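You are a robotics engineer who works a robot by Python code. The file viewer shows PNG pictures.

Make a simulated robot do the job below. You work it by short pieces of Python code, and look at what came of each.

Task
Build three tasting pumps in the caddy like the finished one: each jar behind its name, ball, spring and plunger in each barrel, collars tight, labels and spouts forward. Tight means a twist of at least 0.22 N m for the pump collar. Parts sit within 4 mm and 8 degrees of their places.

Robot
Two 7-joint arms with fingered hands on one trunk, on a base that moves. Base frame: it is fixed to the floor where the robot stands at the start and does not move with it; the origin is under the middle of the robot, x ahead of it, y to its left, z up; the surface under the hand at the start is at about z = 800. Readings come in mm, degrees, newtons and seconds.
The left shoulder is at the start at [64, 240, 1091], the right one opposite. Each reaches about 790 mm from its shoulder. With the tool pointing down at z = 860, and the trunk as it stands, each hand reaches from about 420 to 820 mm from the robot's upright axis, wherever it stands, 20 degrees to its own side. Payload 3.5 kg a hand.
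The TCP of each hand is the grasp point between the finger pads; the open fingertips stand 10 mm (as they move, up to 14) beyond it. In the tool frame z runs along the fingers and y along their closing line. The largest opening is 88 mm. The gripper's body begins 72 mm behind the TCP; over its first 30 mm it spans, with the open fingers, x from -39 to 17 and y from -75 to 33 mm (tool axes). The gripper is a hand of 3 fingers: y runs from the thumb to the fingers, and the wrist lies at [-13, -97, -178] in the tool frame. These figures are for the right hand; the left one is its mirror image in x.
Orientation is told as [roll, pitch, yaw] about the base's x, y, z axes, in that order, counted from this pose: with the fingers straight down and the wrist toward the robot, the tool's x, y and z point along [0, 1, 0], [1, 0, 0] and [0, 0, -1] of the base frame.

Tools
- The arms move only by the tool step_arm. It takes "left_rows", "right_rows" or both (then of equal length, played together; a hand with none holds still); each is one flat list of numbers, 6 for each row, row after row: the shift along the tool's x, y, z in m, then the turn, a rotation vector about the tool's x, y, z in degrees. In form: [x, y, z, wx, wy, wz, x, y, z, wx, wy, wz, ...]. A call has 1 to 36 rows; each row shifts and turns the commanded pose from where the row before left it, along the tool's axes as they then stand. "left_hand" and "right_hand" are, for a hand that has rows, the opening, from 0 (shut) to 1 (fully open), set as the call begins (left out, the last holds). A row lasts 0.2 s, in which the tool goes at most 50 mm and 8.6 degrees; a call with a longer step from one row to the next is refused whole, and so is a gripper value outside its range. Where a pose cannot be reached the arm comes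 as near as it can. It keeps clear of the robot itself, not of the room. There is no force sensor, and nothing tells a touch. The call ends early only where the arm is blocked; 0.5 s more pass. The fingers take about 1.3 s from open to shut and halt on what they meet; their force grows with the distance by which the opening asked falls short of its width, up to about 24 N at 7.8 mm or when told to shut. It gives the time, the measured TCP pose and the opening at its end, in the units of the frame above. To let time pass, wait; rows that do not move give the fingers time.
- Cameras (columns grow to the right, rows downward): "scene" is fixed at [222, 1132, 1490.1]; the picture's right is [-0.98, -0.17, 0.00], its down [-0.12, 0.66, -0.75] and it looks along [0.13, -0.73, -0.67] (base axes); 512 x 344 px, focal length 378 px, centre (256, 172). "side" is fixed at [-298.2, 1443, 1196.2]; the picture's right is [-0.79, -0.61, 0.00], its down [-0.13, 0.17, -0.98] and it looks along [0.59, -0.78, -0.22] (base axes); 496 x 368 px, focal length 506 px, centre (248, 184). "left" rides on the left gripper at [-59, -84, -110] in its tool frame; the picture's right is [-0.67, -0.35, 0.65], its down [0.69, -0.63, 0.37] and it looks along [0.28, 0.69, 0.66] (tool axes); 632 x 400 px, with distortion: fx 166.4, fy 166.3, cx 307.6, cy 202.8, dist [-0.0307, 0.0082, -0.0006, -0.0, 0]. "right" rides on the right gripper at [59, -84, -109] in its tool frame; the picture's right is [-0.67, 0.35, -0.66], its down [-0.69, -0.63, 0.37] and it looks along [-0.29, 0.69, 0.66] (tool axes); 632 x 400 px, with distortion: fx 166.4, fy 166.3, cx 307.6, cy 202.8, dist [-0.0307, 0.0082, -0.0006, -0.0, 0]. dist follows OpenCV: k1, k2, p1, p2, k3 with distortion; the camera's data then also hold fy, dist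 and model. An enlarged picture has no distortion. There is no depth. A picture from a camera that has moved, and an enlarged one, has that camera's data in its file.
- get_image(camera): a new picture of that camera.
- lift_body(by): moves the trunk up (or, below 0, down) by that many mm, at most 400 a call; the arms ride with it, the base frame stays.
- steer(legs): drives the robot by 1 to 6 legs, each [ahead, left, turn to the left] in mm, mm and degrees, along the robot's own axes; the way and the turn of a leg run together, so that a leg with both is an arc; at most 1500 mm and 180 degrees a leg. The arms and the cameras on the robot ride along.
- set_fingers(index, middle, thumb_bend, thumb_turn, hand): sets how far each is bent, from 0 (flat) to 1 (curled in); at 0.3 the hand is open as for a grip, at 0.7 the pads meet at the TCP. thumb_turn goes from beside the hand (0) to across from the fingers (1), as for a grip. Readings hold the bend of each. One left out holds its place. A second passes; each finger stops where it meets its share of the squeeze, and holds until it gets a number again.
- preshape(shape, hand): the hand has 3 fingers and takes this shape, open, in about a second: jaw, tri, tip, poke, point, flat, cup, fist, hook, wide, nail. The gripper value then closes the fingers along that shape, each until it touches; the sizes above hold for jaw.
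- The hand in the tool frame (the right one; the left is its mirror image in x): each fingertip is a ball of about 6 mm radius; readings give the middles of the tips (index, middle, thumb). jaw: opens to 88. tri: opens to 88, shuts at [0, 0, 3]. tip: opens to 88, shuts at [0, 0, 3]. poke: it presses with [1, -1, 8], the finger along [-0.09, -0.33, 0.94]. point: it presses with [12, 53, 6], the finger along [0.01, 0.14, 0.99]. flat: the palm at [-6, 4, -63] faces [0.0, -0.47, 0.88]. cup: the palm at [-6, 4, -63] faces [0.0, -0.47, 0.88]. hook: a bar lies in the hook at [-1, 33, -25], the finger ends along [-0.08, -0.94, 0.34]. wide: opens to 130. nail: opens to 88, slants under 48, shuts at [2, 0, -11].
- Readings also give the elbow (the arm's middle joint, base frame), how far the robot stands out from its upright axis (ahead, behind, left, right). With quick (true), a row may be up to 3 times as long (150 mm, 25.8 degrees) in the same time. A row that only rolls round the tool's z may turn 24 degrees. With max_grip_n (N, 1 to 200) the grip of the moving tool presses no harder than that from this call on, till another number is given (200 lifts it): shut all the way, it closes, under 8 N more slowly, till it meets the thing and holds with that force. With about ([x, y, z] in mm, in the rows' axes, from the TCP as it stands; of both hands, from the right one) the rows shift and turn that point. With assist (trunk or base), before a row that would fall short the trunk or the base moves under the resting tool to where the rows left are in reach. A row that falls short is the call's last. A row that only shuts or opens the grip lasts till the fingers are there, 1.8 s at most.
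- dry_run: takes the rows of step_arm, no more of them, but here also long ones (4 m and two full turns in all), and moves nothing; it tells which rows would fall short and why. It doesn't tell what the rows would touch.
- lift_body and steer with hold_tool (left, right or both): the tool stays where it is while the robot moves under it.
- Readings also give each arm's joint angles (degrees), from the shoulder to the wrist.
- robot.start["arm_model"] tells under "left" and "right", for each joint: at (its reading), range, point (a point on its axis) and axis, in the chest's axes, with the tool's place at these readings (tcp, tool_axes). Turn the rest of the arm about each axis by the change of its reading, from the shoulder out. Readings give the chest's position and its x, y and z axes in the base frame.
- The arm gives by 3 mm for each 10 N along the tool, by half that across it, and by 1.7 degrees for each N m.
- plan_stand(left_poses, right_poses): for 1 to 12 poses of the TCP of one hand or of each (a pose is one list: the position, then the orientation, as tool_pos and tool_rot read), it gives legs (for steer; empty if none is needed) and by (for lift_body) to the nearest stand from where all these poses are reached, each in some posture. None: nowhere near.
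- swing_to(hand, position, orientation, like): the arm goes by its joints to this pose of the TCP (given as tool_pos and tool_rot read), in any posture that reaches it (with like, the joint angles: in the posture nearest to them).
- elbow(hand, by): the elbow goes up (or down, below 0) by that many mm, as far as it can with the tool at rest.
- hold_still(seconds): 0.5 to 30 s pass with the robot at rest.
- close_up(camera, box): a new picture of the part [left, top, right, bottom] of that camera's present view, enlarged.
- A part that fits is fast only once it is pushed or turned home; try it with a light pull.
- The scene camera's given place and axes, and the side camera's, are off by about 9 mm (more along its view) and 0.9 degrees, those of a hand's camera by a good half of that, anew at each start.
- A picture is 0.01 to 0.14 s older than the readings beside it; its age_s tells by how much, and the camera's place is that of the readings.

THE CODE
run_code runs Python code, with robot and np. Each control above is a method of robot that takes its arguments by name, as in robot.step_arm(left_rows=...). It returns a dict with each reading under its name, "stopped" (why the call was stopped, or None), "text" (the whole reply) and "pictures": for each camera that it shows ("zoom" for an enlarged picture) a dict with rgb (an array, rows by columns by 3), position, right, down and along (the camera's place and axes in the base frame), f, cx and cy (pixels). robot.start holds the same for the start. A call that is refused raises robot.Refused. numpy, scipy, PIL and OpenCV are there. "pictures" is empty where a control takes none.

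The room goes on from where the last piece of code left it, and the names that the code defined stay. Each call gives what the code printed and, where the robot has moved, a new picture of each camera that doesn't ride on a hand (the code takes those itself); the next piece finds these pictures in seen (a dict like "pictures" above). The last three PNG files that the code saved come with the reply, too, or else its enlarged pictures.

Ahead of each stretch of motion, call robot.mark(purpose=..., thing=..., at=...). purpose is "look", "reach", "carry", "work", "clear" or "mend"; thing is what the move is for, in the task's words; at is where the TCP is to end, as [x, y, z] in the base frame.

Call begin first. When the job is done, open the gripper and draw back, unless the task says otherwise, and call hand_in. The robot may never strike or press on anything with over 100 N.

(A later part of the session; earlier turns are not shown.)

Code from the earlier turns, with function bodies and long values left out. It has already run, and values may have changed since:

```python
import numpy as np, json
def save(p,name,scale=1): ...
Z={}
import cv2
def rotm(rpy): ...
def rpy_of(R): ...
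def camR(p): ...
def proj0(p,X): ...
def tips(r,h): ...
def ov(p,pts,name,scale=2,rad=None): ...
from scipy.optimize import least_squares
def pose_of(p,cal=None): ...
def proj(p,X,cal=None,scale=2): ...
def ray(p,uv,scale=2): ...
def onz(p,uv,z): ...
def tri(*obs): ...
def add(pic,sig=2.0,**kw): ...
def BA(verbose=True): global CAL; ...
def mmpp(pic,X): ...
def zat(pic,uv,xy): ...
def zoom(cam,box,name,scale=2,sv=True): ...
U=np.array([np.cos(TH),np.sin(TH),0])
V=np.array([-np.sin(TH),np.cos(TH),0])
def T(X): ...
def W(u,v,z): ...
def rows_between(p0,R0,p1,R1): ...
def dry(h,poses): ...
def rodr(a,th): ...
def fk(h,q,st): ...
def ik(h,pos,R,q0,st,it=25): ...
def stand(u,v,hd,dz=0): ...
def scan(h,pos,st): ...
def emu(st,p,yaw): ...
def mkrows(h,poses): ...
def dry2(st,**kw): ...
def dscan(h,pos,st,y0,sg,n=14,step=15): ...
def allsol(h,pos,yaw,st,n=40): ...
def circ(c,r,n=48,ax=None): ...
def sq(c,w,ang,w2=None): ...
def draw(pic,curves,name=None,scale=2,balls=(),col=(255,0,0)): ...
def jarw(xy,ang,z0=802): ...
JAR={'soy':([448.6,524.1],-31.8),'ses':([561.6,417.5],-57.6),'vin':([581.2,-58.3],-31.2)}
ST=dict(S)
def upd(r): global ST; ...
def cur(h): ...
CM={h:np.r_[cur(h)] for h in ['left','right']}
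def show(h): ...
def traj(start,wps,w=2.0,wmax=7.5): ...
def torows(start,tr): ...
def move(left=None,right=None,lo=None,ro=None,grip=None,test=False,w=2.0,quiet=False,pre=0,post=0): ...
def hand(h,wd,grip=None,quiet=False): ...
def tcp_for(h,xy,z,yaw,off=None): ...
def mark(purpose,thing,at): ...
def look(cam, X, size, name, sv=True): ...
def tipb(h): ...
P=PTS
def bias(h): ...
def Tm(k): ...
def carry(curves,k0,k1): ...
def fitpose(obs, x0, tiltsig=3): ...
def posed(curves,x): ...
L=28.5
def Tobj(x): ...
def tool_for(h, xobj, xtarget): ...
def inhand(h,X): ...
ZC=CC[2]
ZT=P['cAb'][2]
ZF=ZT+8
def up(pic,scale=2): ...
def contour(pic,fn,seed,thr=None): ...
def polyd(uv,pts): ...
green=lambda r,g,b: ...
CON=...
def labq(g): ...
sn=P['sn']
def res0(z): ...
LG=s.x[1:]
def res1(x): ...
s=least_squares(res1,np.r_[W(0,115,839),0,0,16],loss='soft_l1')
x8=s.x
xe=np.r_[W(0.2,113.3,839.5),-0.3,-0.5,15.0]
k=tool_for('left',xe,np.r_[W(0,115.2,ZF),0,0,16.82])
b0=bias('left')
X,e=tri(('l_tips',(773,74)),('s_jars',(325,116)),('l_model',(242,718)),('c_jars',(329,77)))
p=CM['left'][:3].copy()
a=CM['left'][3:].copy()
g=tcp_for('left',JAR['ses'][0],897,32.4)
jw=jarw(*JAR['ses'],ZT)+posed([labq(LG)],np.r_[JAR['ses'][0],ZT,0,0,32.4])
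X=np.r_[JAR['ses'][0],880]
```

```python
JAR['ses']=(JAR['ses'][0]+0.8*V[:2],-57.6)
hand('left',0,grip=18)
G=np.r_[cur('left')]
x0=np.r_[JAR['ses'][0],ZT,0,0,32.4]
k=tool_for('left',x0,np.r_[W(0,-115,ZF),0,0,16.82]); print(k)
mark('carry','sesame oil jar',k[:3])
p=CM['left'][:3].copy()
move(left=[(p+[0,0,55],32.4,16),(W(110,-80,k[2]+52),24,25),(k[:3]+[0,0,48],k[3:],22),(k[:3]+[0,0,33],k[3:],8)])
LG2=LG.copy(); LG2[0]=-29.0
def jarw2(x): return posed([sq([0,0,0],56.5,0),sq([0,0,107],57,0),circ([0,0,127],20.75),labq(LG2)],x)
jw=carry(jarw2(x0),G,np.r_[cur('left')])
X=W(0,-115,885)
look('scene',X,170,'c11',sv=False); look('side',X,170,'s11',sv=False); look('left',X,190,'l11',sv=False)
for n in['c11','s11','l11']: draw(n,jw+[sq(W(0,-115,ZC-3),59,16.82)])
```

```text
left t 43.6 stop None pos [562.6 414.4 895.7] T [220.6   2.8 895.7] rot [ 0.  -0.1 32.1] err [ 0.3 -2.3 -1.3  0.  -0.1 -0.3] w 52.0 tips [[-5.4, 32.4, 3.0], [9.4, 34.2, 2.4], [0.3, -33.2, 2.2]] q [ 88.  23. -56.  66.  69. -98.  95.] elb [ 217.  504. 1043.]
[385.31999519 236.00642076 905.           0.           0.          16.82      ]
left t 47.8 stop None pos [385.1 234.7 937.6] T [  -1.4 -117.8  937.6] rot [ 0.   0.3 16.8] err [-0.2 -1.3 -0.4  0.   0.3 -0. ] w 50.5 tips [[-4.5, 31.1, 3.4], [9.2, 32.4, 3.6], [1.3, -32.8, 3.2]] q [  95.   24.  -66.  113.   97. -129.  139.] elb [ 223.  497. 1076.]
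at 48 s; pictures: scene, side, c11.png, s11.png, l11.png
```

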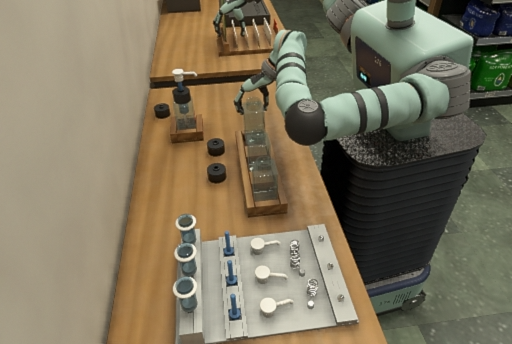

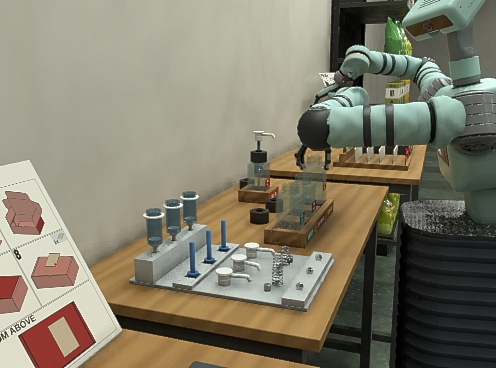

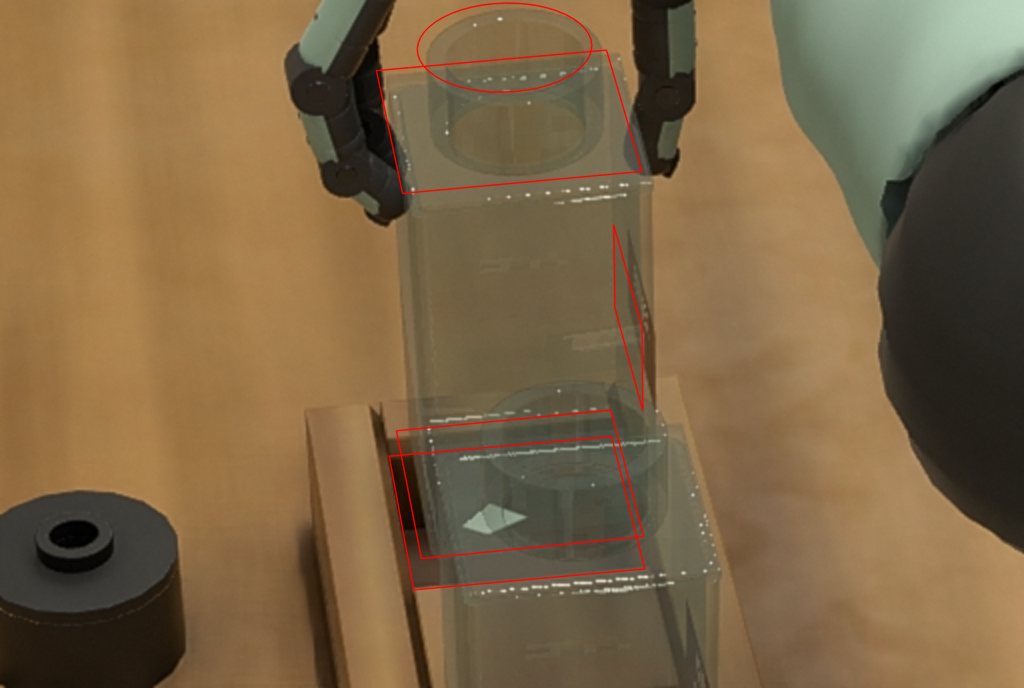

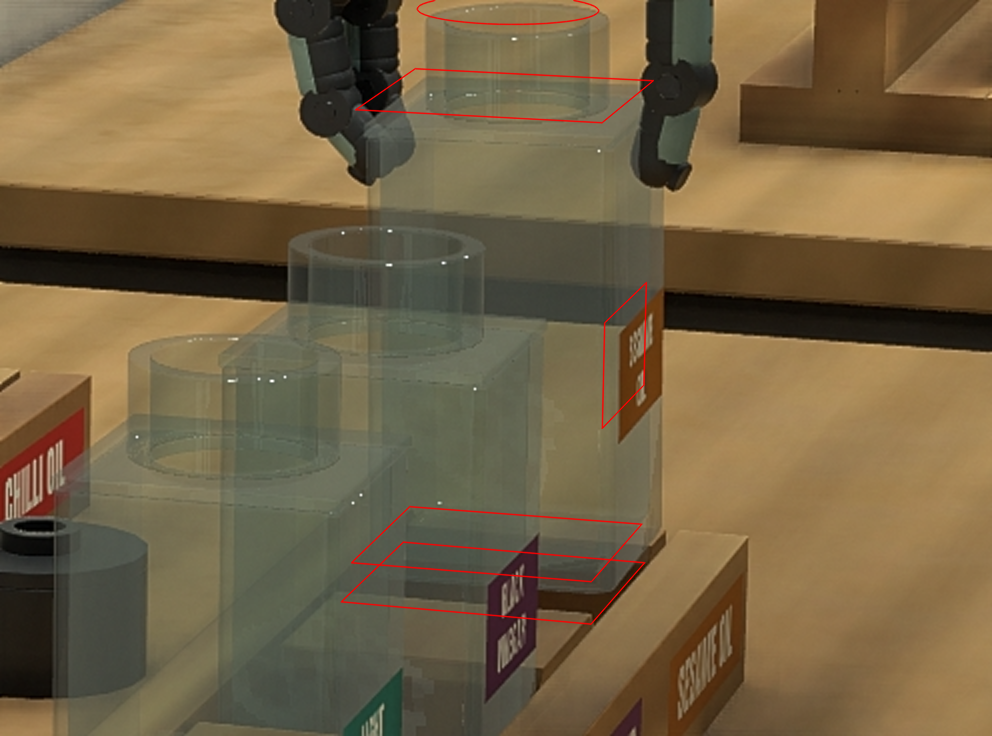

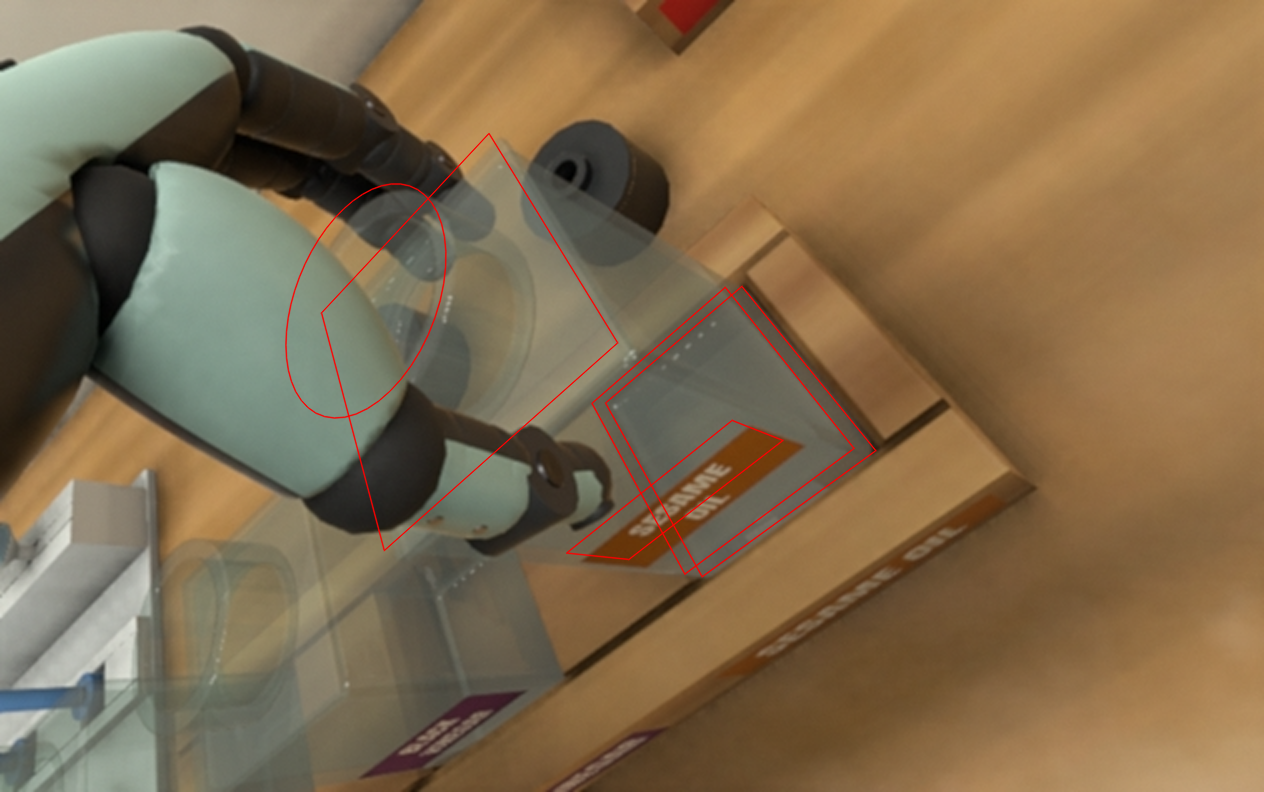

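```python
q=labq([-28.8,23.6,34.7,60.3]); TL,TR,BR,BL=q[:4]
ob=[('s11',TL,(620,336),2),('s11',TR,(663,289),2),('s11',BR,(661,396),2),('s11',BL,(618,443),2),
('l11',TR,(752,426),2),('l11',BR,(804,445),2),('l11',BL,(643,565),2),('l11',TL,(580,560),2),('l11',[L,-L,107],(502,138),3),
('c11',[L,-L,107],(385,84),4),('c11',[-L,L,107],(653,178),3),('s11',[L,L,107],(362,124),3),('c11',[0,0,127],(513,55),3),('s11',[0,0,127],(517,19),3),('c11',TR,(628,229),3)]
x11,e=fitpose(ob,np.r_[W(0,-115,840),0,0,17],tiltsig=5); print(T(x11[:3]),x11[3:].round(1)); print(e.T)
for n in['c11','s11','l11']: draw(n,jarw2(x11))
for kk,uv in dict(cC=(1012,467),cD=(752,196),kA=(568,173)).items(): print(kk,(proj(Z['l11'],P[kk])[0]-uv).round(1),round(mmpp('l11',P[kk]),2))
```

```text
[  -4.2 -116.5  840. ] [-0.8  1.  16.9]
[[-1.8 -2.1 -1.7 -1.3 -0.2  0.2  2.2  1.4  1.3  0.3 -0.8  1.4  0.   0.1 -1.7]
 [-1.7 -0.  -0.6 -0.8  0.5  1.1  1.   0.5  1.2 -1.7  0.4  0.2  0.   0.9 -1. ]]
cC [0.2 4.4] 0.23
cD [-1.7 -0.6] 0.32
kA [-3.9  4.1] 0.39
at 48 s; pictures: c11.png, s11.png, l11.png
```

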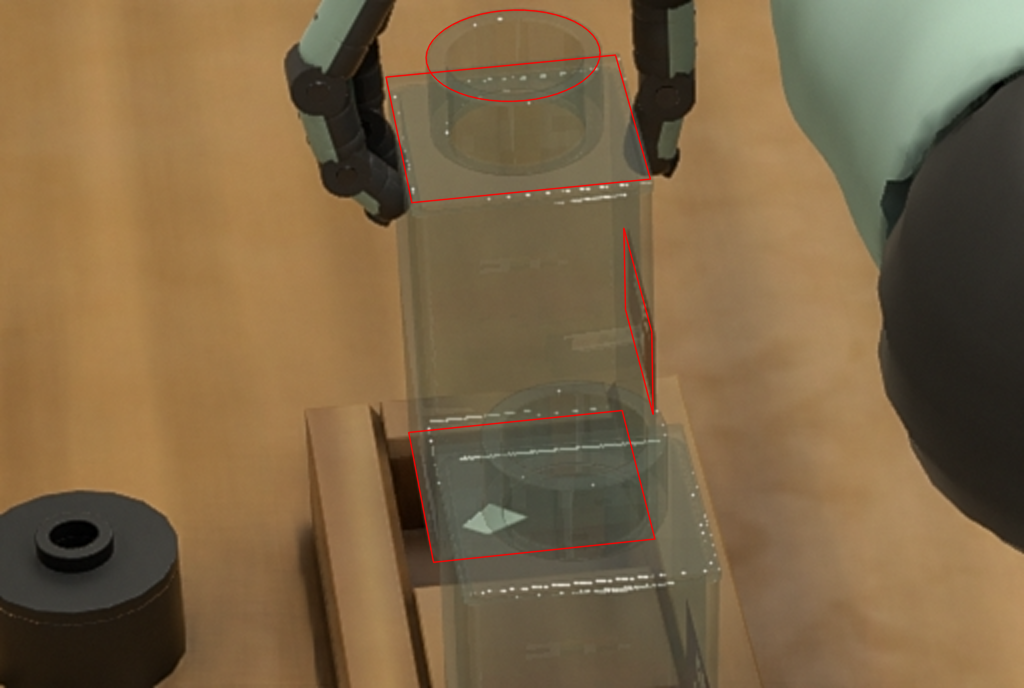

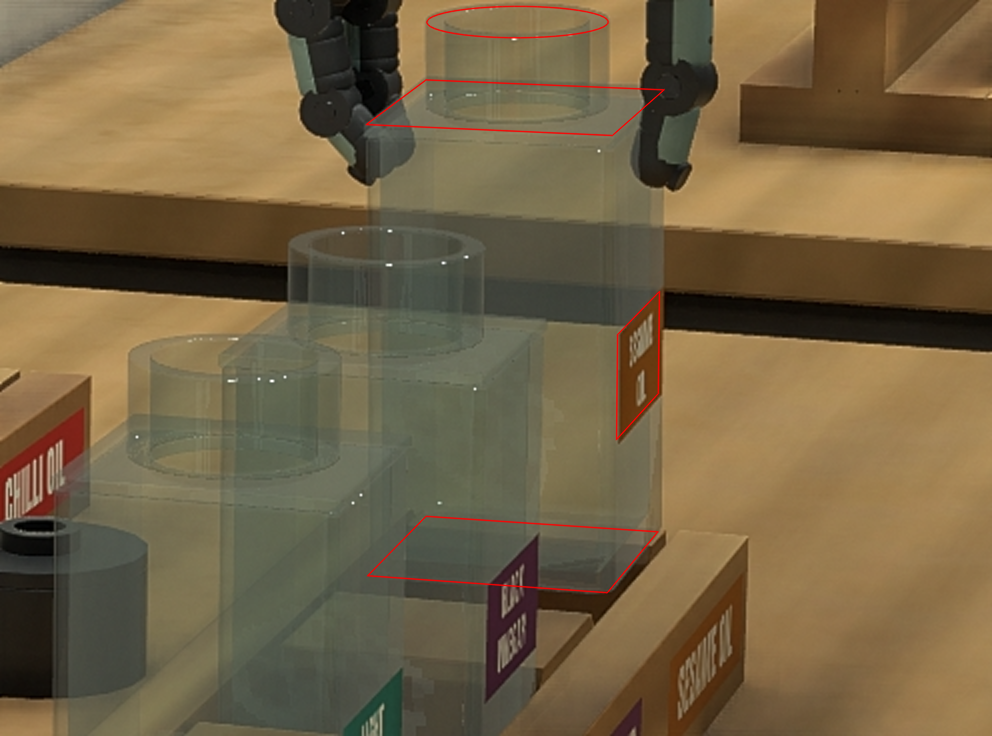

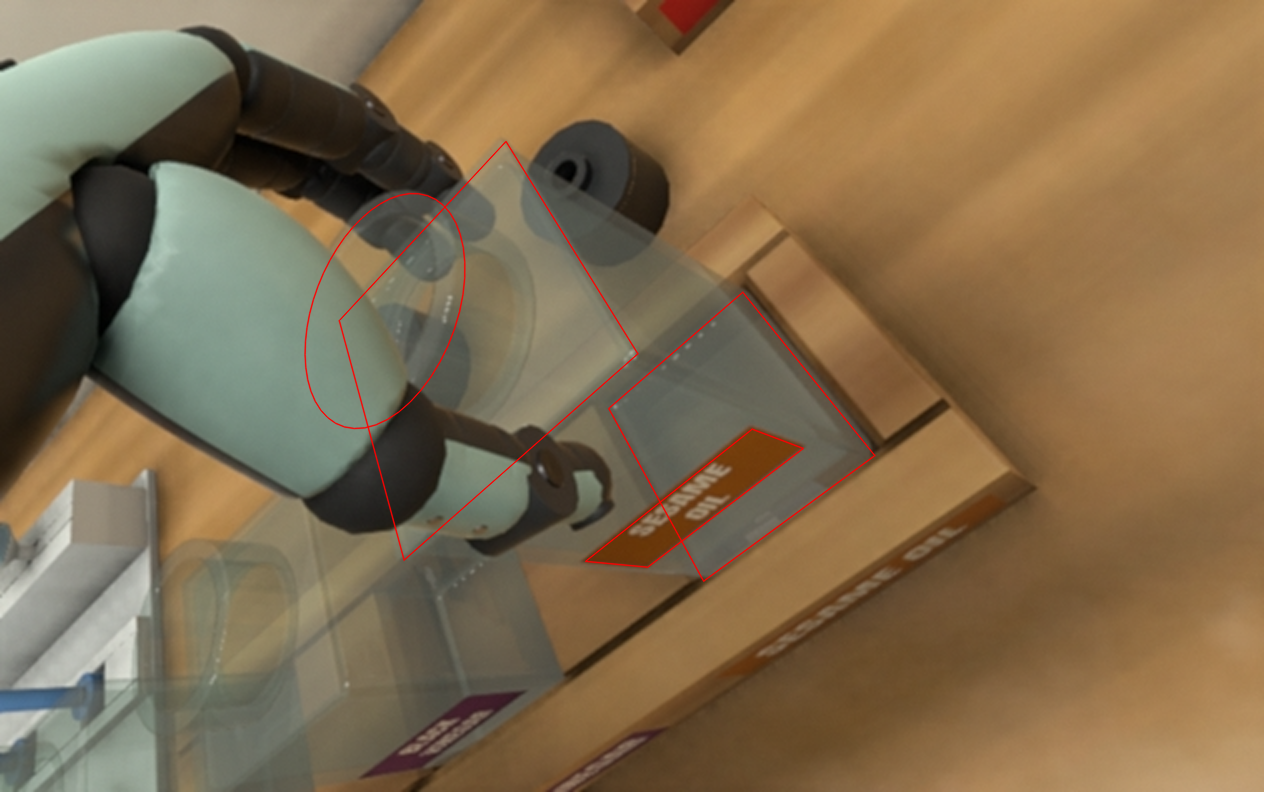

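```python
xe=np.r_[W(-4.6,-116.4,840),x11[3:]]
k=tool_for('left',xe,np.r_[W(0,-115,ZF),0,0,16.82]); print(k)
b0=bias('left')
move(left=[(k[:3]+[0,0,30],k[3:],2.5,1.5),(k[:3]+[0,0,20],k[3:],4)],w=1)
if np.abs(bias('left')-b0)[:3].max()<1.6:
    move(left=[(k[:3],k[3:],7)],w=1)
X=W(0,-115,880)
jw=jarw2(np.r_[W(0,-115,ZF),0,0,16.82])
look('scene',X,170,'c12',sv=False); look('left',X,190,'l12',sv=False)
for n in['c12','l12']: draw(n,jw)
```

```text
[388.1392932  236.9404581  906.93461171   0.77600604  -0.9539498   16.71782031]
left t 49.0 stop None pos [389.1 235.9 927.9] T [   2.8 -117.8  927.9] rot [ 0.8 -1.  16.8] err [ 1.  -1.   1.   0.  -0.   0.1] w 50.5 tips [[-4.5, 31.1, 3.4], [9.2, 32.4, 3.6], [1.3, -32.8, 3.2]] q [  94.   24.  -67.  113.   94. -129.  139.] elb [ 222.  495. 1073.]
left t 50.2 stop None pos [388.6 234.8 906.9] T [   2.  -118.7  906.9] rot [ 0.8 -1.  16.8] err [ 0.5 -2.1 -0.   0.  -0.   0.1] w 50.8 tips [[-4.5, 31.1, 3.4], [9.2, 32.4, 3.6], [1.3, -32.8, 3.2]] q [  91.   22.  -68.  113.   90. -128.  138.] elb [ 224.  494. 1053.]
at 50 s; pictures: scene, side, c12.png, l12.png
```

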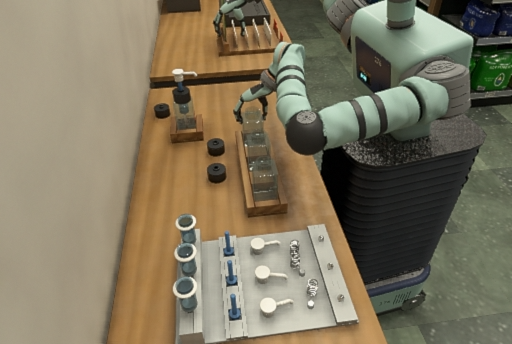

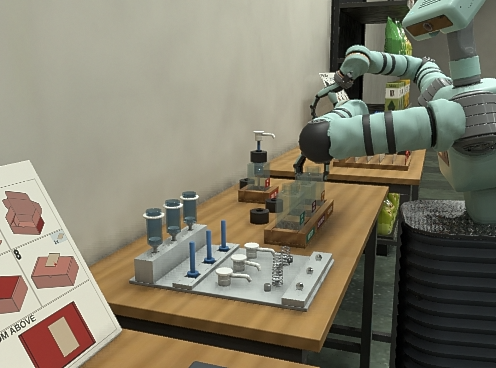

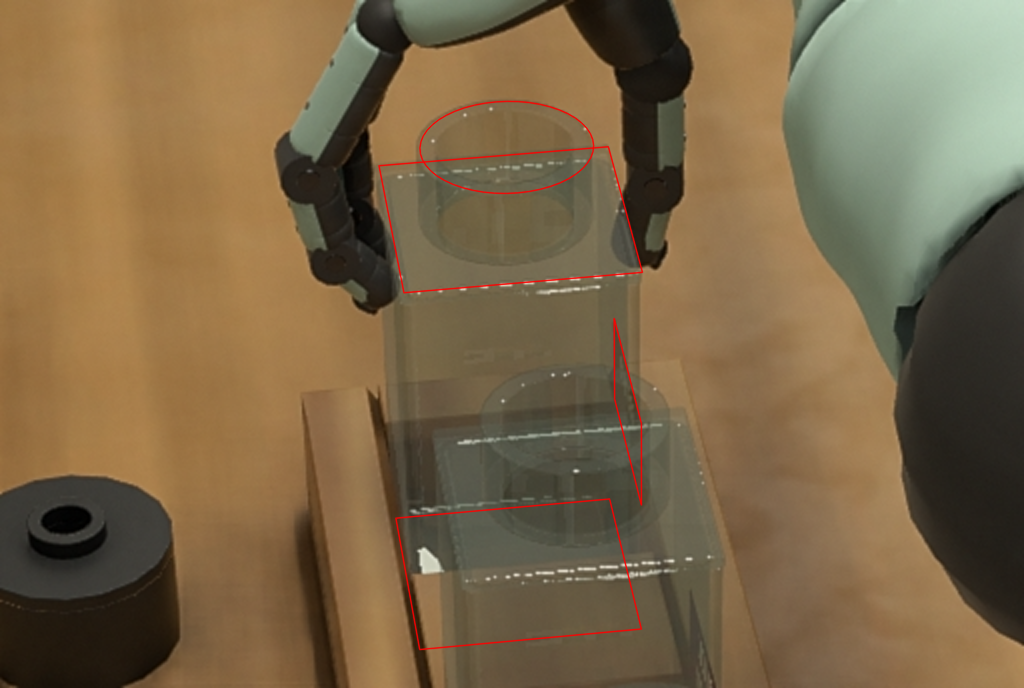

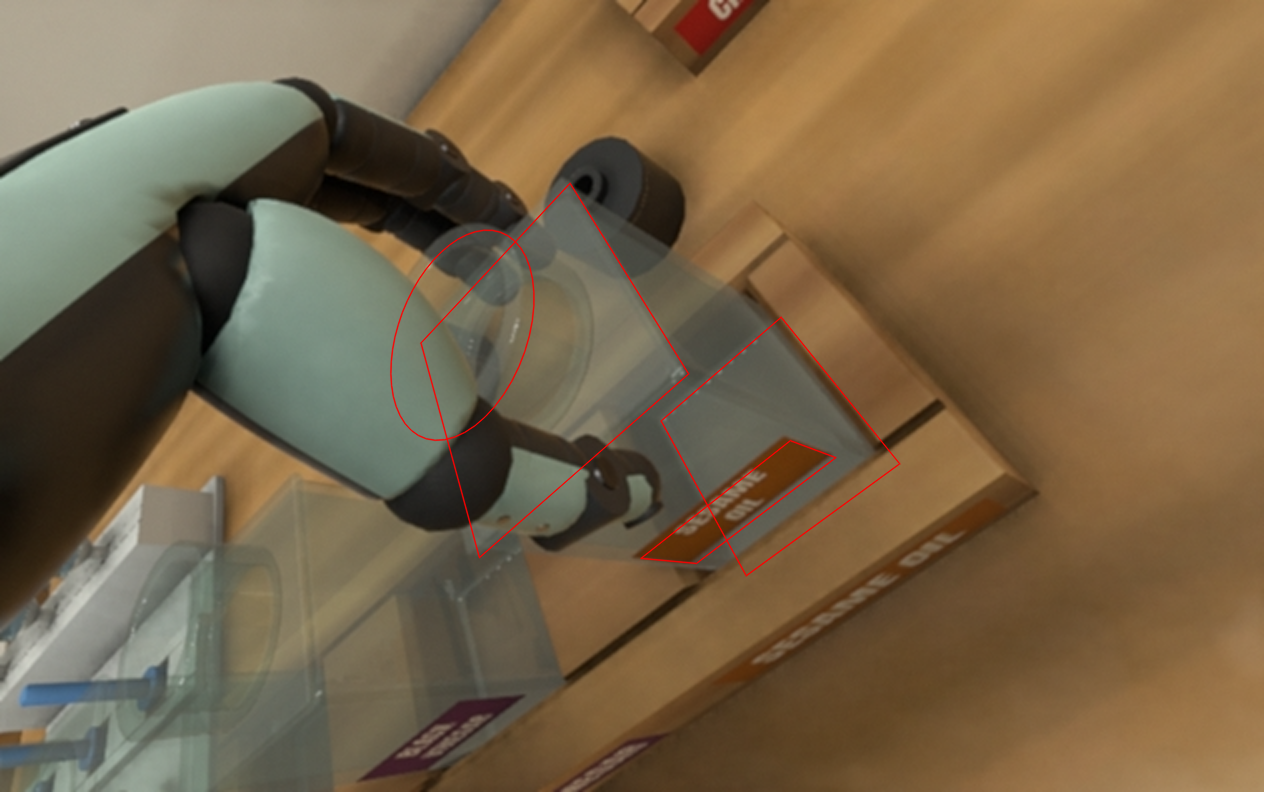

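```python
for kk in ['f0','f1','f2','p0','p1','p2','h0','h1','h2','b0','b1','b2','kA','kB','kC']: print(kk,T(P[kk]))
print(ZT,ZC,ZF)
for n,uv in dict(top=(295,193),fltop=(296,222),flbot=(296,230),seat=(302,376),bot=(304,405),cone=(306,432),hole=(307,462)).items(): print(n,zat('s_barrel',uv,P['f2']))
p=CM['left'][:3].copy(); a=CM['left'][3:].copy()
mark('clear','sesame oil jar',p+[0,0,65])
hand('left',74,quiet=True)
YB=22
g=tcp_for('left',P['f0'],P['f0'][2]+10.7,YB)
mark('reach','barrel',g)
move(left=[(p+[0,0,70],a,22),(g+[0,0,55],YB,40),(g+[0,0,28],YB,15)])
def barw(x): # origin at flange middle
    return posed([circ([0,0,1.4],20.8),circ([0,0,-1.4],20.8),circ([0,0,10.3],15),circ([0,0,-56],15),np.array([[0,0,-56],[0,0,-118.]])],x)
X=P['f0']
look('scene',X+[0,0,15],110,'c13',sv=False); look('side',X+[0,0,0],130,'s13',sv=False); look('left',X,150,'l13',sv=False)
for n in['c13','s13','l13']: draw(n,sum([barw(np.r_[P[f],0,0,0]) for f in['f0','f1','f2']],[]),balls=tipb('left'))
TIP13=tips(ST,'left')
```

```text
f0 [185.9 275.6 928. ]
f1 [185.9 351.1 928.1]
f2 [186.1 426.2 928.1]
p0 [105.6 275.7 883.1]
p1 [105.5 351.3 883.1]
p2 [105.7 426.1 883.2]
h0 [ 40.2 276.6 835.4]
h1 [ 40.4 351.7 835.4]
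h2 [ 40.3 426.6 835.5]
b0 [-104.8  276.5  826. ]
b1 [-104.8  351.4  826. ]
b2 [-104.7  426.8  826.1]
kA [ 113.1 -118.2  835.8]
kB [117.6   1.  835.8]
kC [ 286.2 -354.6  835.7]
800.9224462912142 836.0206728445157 808.9224462912142
top (np.float64(938.5), 0.3)
fltop (np.float64(929.4), 0.2)
flbot (np.float64(927.0), 0.1)
seat (np.float64(880.9), 0.1)
bot (np.float64(871.6), 0.1)
cone (np.float64(862.9), 0.3)
hole (np.float64(853.3), 0.2)
left t 55.2 stop None pos [451.1 664.2 966.4] T [186.3 274.2 966.4] rot [ 0.1  0.  21.8] err [ 0.4 -0.4 -0.3  0.1  0.  -0.2] w 75.4 tips [[-4.6, 42.6, 3.6], [8.7, 42.6, 5.4], [0.8, -44.1, 3.3]] q [ 71.  54. -29.  80.  83. -97.  54.] elb [  86.  636. 1040.]
at 55 s; pictures: scene, side, c13.png, s13.png, l13.png
```

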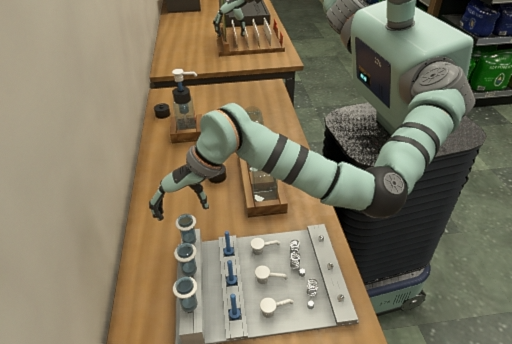

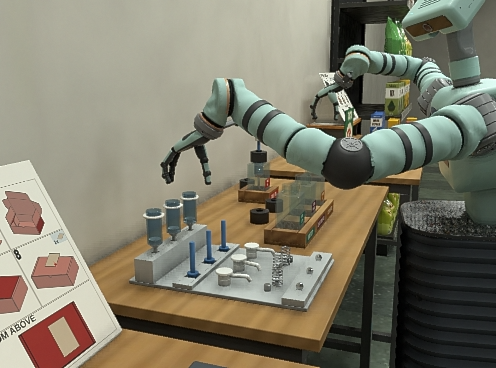

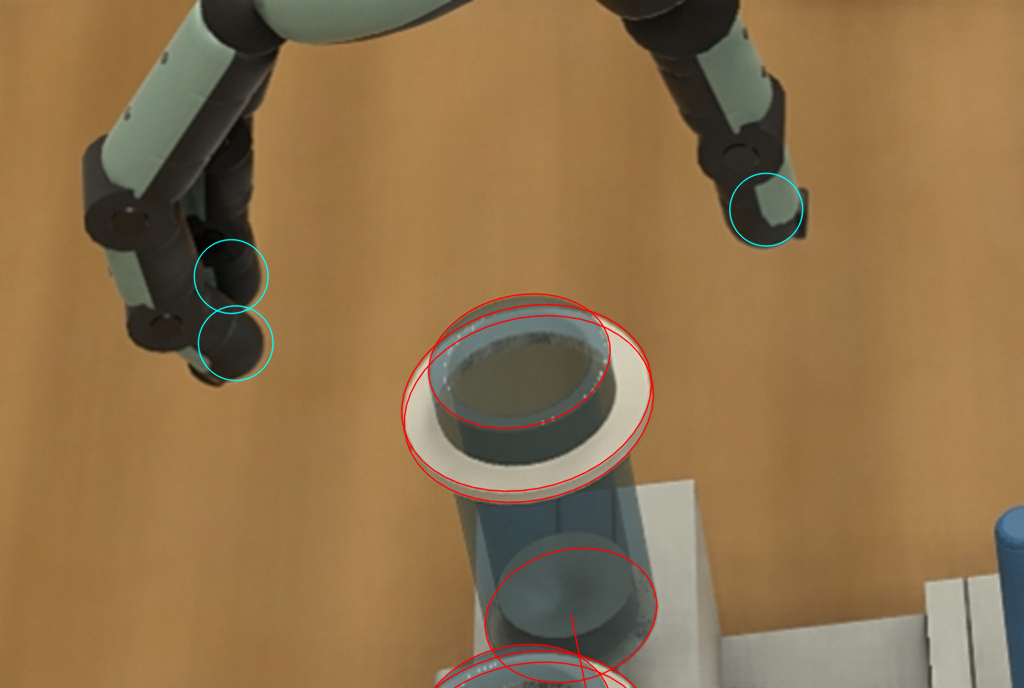

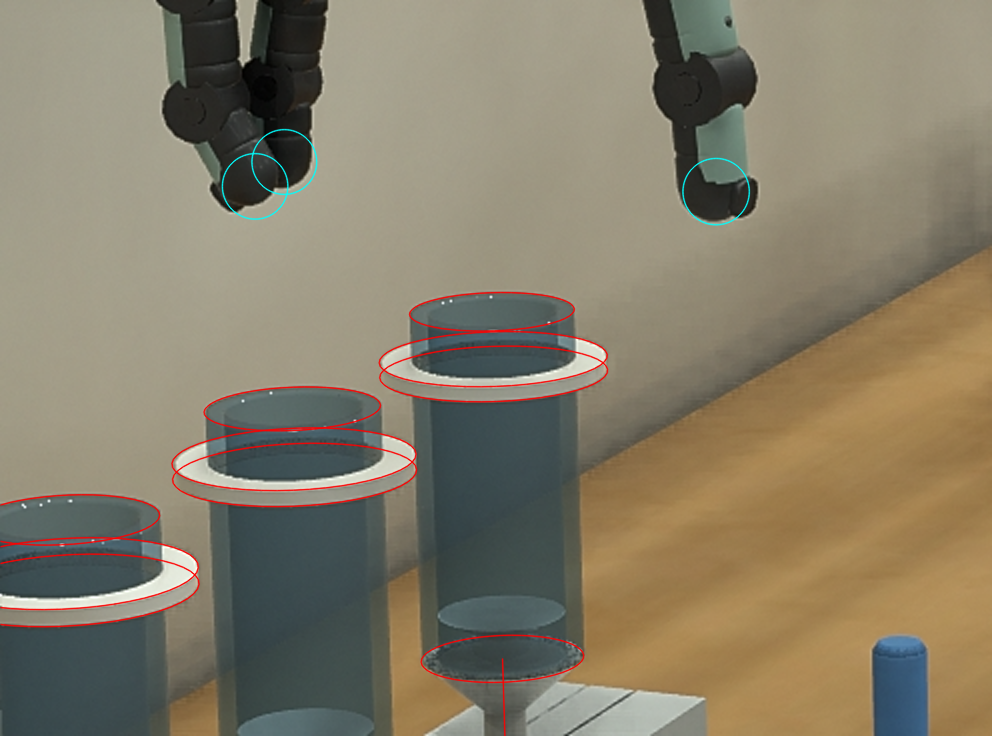

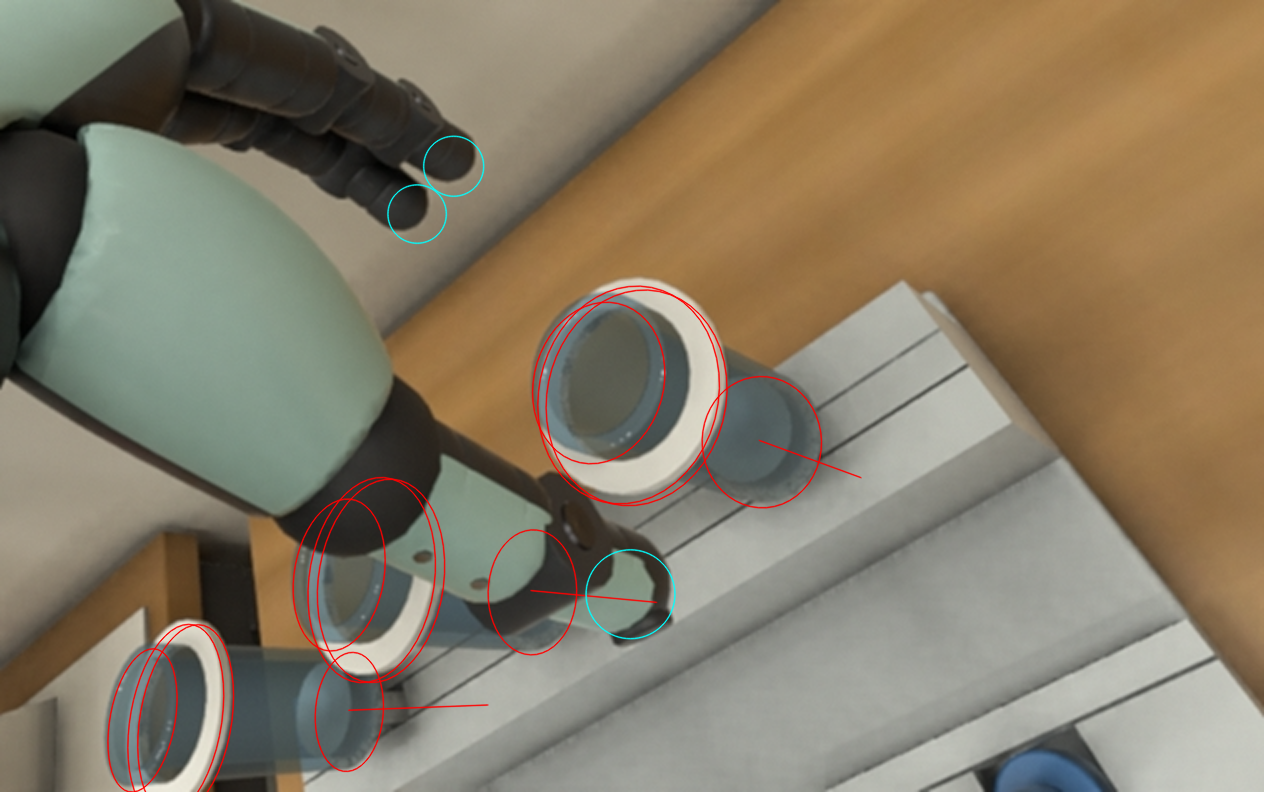

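```python
g=tcp_for('left',P['f0']+0.3*U,P['f0'][2]+10.5,YB)-bias('left')[:3]
move(left=[(g,YB,8)],lo=46,w=1.5)
hand('left',0,grip=10)
G=np.r_[cur('left')]
X=P['f0']
look('side',X+[0,0,0],90,'s14',sv=False); look('left',X,120,'l14',sv=False)
for n in['s14','l14']: draw(n,barw(np.r_[P['f0'],0,0,0]),balls=tipb('left'))
```

```text
left t 56.6 stop None pos [450.4 664.1 938.9] T [185.6 274.3 938.9] rot [ 0.1  0.  21.8] err [-0.1 -0.9  0.1  0.1  0.  -0.2] w 45.6 tips [[-4.7, 29.8, 3.2], [8.7, 28.9, 4.4], [-0.3, -28.8, 3.9]] q [ 68.  54. -29.  80.  80. -93.  54.] elb [  80.  638. 1023.]
left t 58.3 stop None pos [450.7 664.2 939.3] T [185.9 274.3 939.3] rot [ 0.2 -0.1 21.8] err [ 0.2 -0.8  0.5  0.2 -0.1 -0.2] w 24.4 tips [[-5.8, 16.2, 3.4], [10.2, 16.3, 4.3], [0.5, -21.3, 2.6]] q [ 68.  54. -29.  80.  80. -93.  54.] elb [  80.  638. 1023.]
at 58 s; pictures: scene, side, s14.png, l14.png
```

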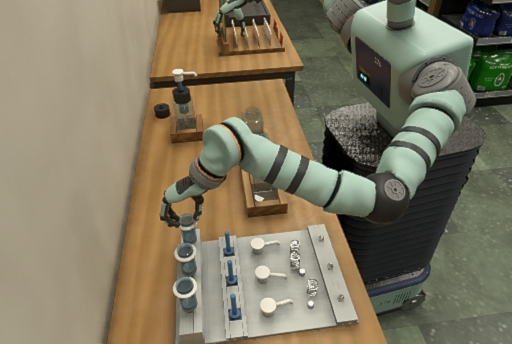

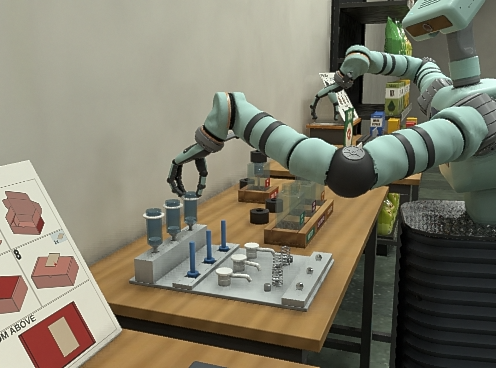

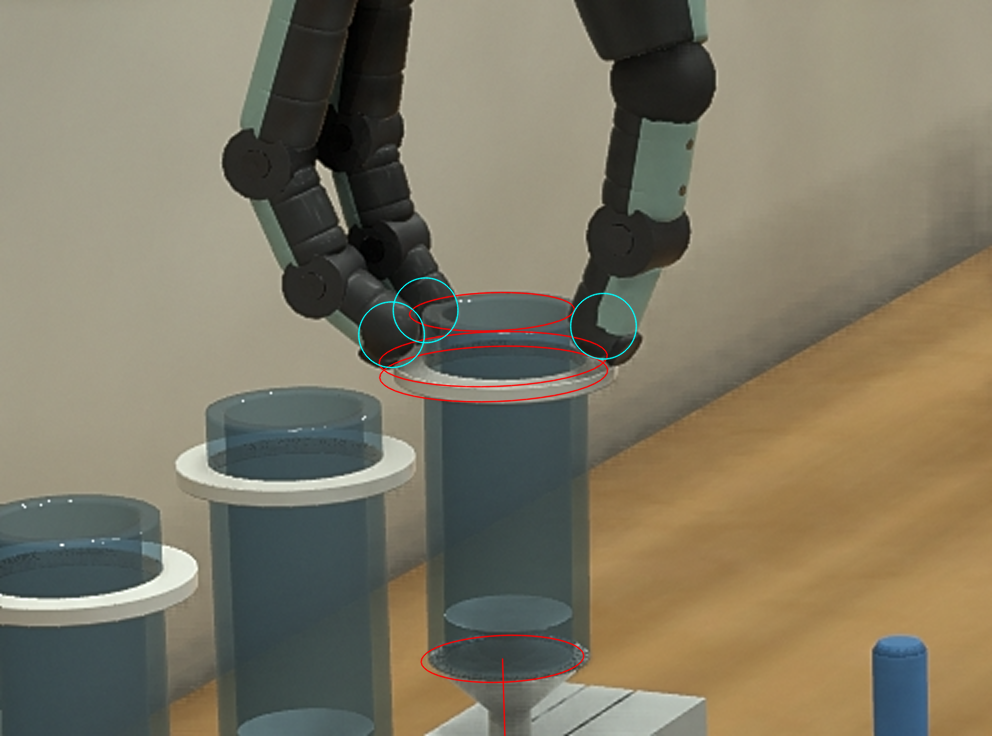

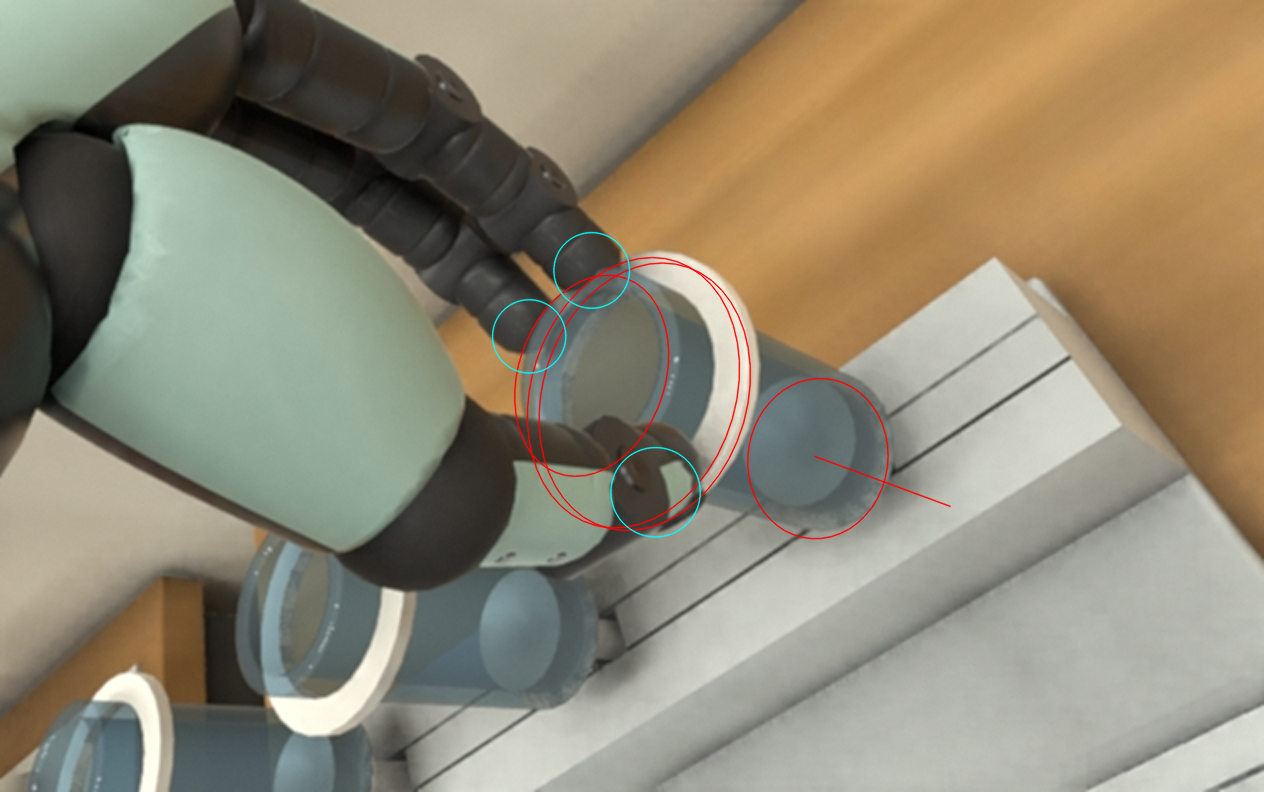

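```python
PK=[W(0,-115,0),W(0,0,0),W(0,115,0)]; ZN=ZF+127
xb=np.r_[P['f0']-2*U,0,0,0]
k=tool_for('left',xb,np.r_[PK[0][:2],ZN+1.4,0,0,-5]); print(k)
mark('carry','barrel',k[:3])
p=CM['left'][:3].copy()
move(left=[(p+[0,0,55],YB,14),(p+[0,0,85],YB,25),(W(130,150,1082),20,36),(k[:3]+[0,0,134],k[3:],38),(k[:3]+[0,0,124],k[3:],8)])
bw=carry(barw(xb),G,np.r_[cur('left')]); nk=[circ(np.r_[q[:2],ZN],r) for q in PK for r in(20.75,16.5)]
X=np.r_[PK[0][:2],1000]
look('scene',X,190,'c15',sv=False); look('side',X,200,'s15',sv=False); look('left',X+[0,0,20],170,'l15',sv=False)
for n in['c15','s15','l15']: draw(n,bw+nk)
```

```text
[387.72489846 237.65454666 948.14279784   0.           0.          17.        ]
left t 63.8 stop None pos [ 386.2  238.1 1071.9] T [   0.6 -114.8 1071.9] rot [-0.1  0.  17. ] err [-1.5  0.4 -0.2 -0.1  0.   0. ] w 22.1 tips [[-5.0, 15.5, 3.6], [10.8, 16.5, 3.0], [1.1, -19.8, 2.1]] q [ 115.   30.  -60.  107.  117. -128.  136.] elb [ 214.  492. 1196.]
at 64 s; pictures: scene, side, c15.png, s15.png, l15.png
```

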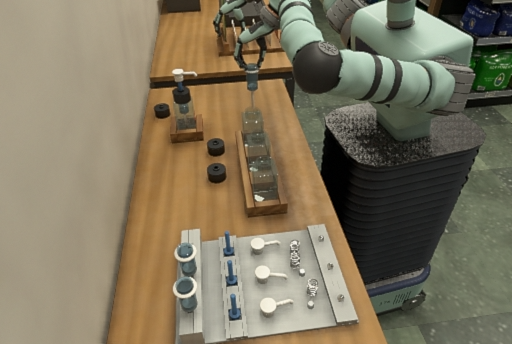

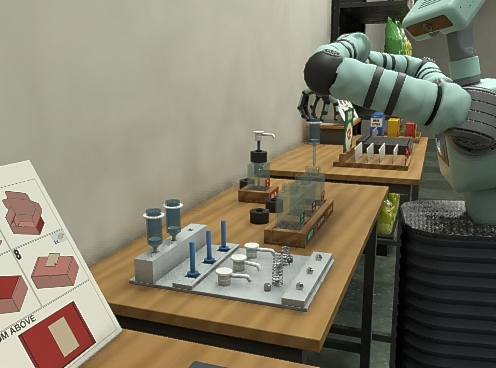

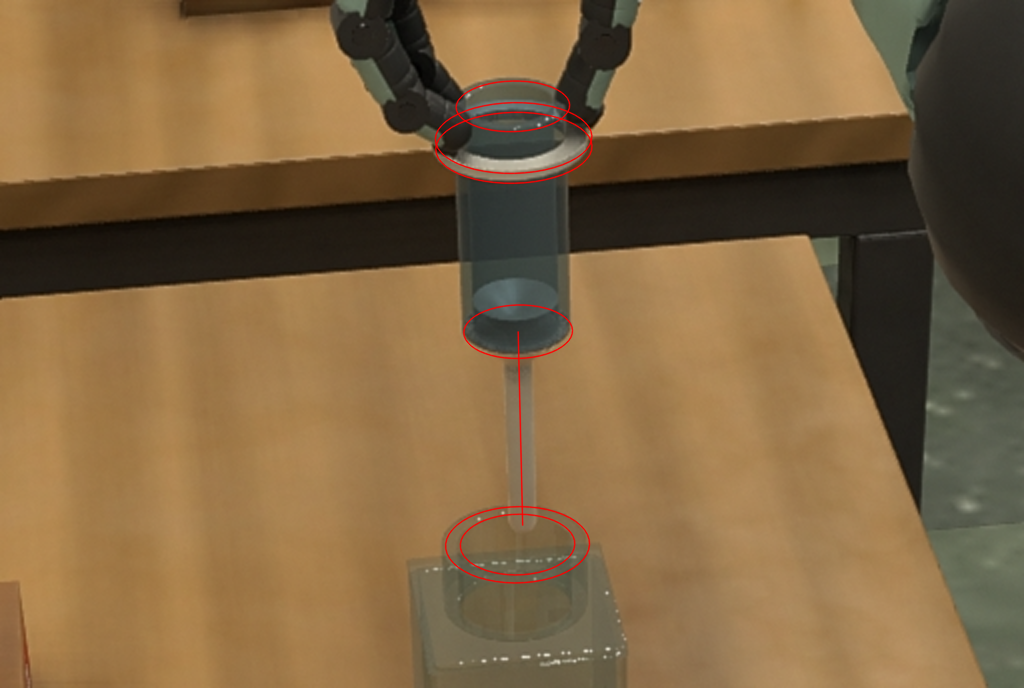

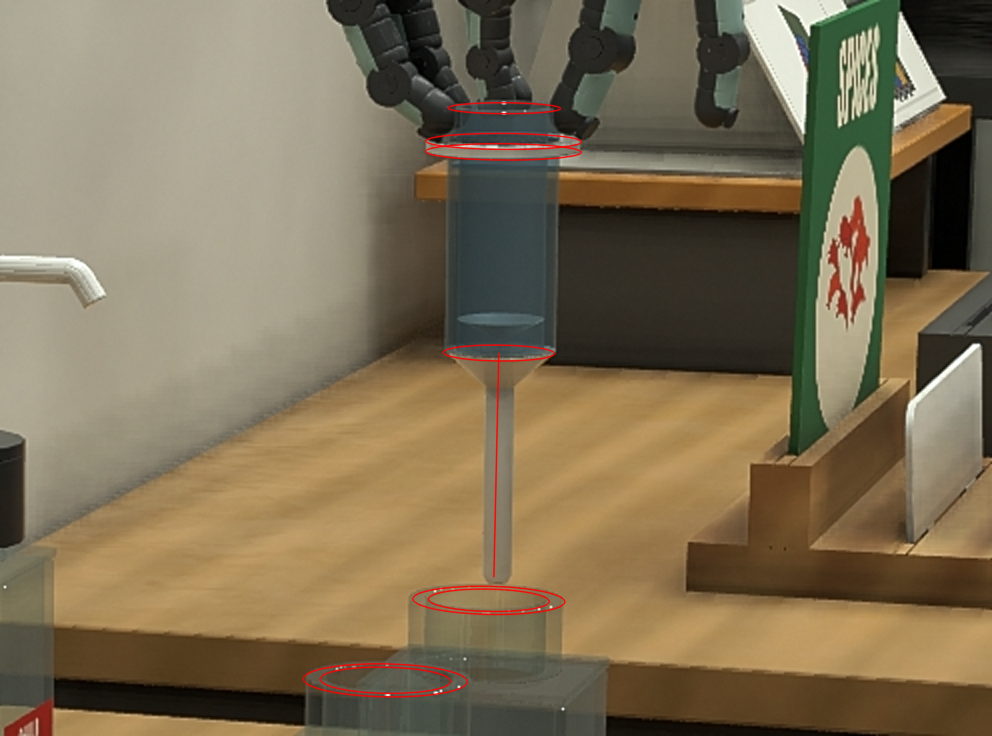

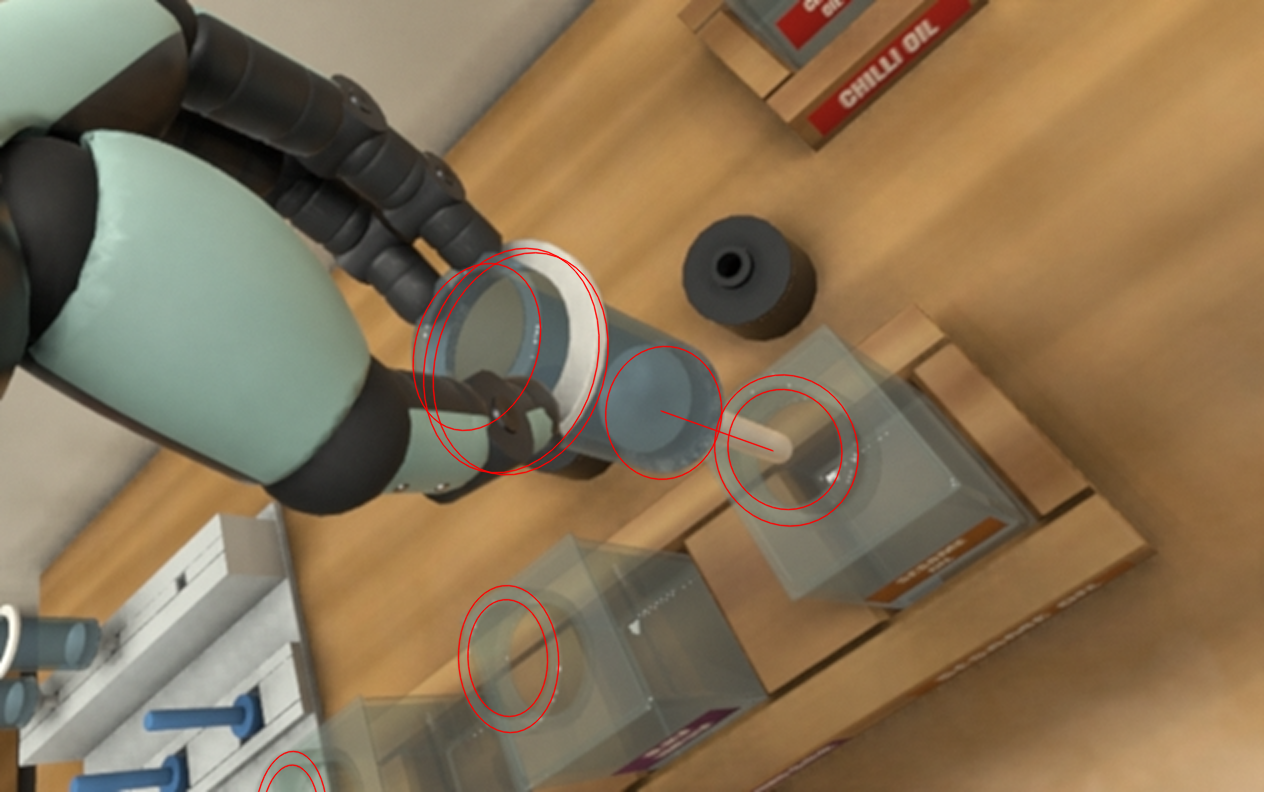

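```python
bb,e=tri(('c15',(516,328)),('s15',(500,352)),('l15',(665,406))); print(T(bb),e)
nn,e=tri(('c15',(515,545)),('s15',(486,600)),('l15',(781,449))); print(T(nn),e)
d=nn-bb; d[2]=0
NECK=[nn.copy(),None,None]
k=CM['left'].copy(); k[:3]+=d; k[2]-= (bb[2]+56)-(nn[2]+1.4)-0.5; print(k,d)
b0=bias('left')
move(left=[(k[:3]+[0,0,100],k[3:],14),(k[:3]+[0,0,62],k[3:],18),(k[:3]+[0,0,45],k[3:],7),(k[:3]+[0,0,8],k[3:],14),(k[:3],k[3:],6)],w=1.5)
X=np.r_[PK[0][:2],930]
look('scene',X,110,'c16',sv=False); look('side',X,130,'s16',sv=False); look('left',X,120,'l16',sv=False)
for n in['c16','s16','l16']: draw(n,barw(np.r_[nn+[0,0,1.4],0,0,0]))
```

```text
[  -1.2 -115.3 1004.7] [0.2, 0.2, 0.1]
[   0.5 -114.5  935.9] [0.3, 0.2, 0.5]
[389.08391032 238.89285431 949.23352671   0.           0.          17.        ] [1.35901187 1.23830765 0.        ]
left t 66.4 stop None pos [388.7 237.1 949.5] T [   2.7 -116.5  949.5] rot [-0.2  0.  17. ] err [-0.4 -1.8  0.3 -0.2  0.   0. ] w 22.0 tips [[-5.0, 15.5, 3.6], [9.7, 14.8, 2.9], [0.1, -19.7, 1.8]] q [  99.   26.  -68.  113.   97. -124.  138.] elb [ 225.  499. 1103.]
at 66 s; pictures: scene, side, c16.png, s16.png, l16.png
```

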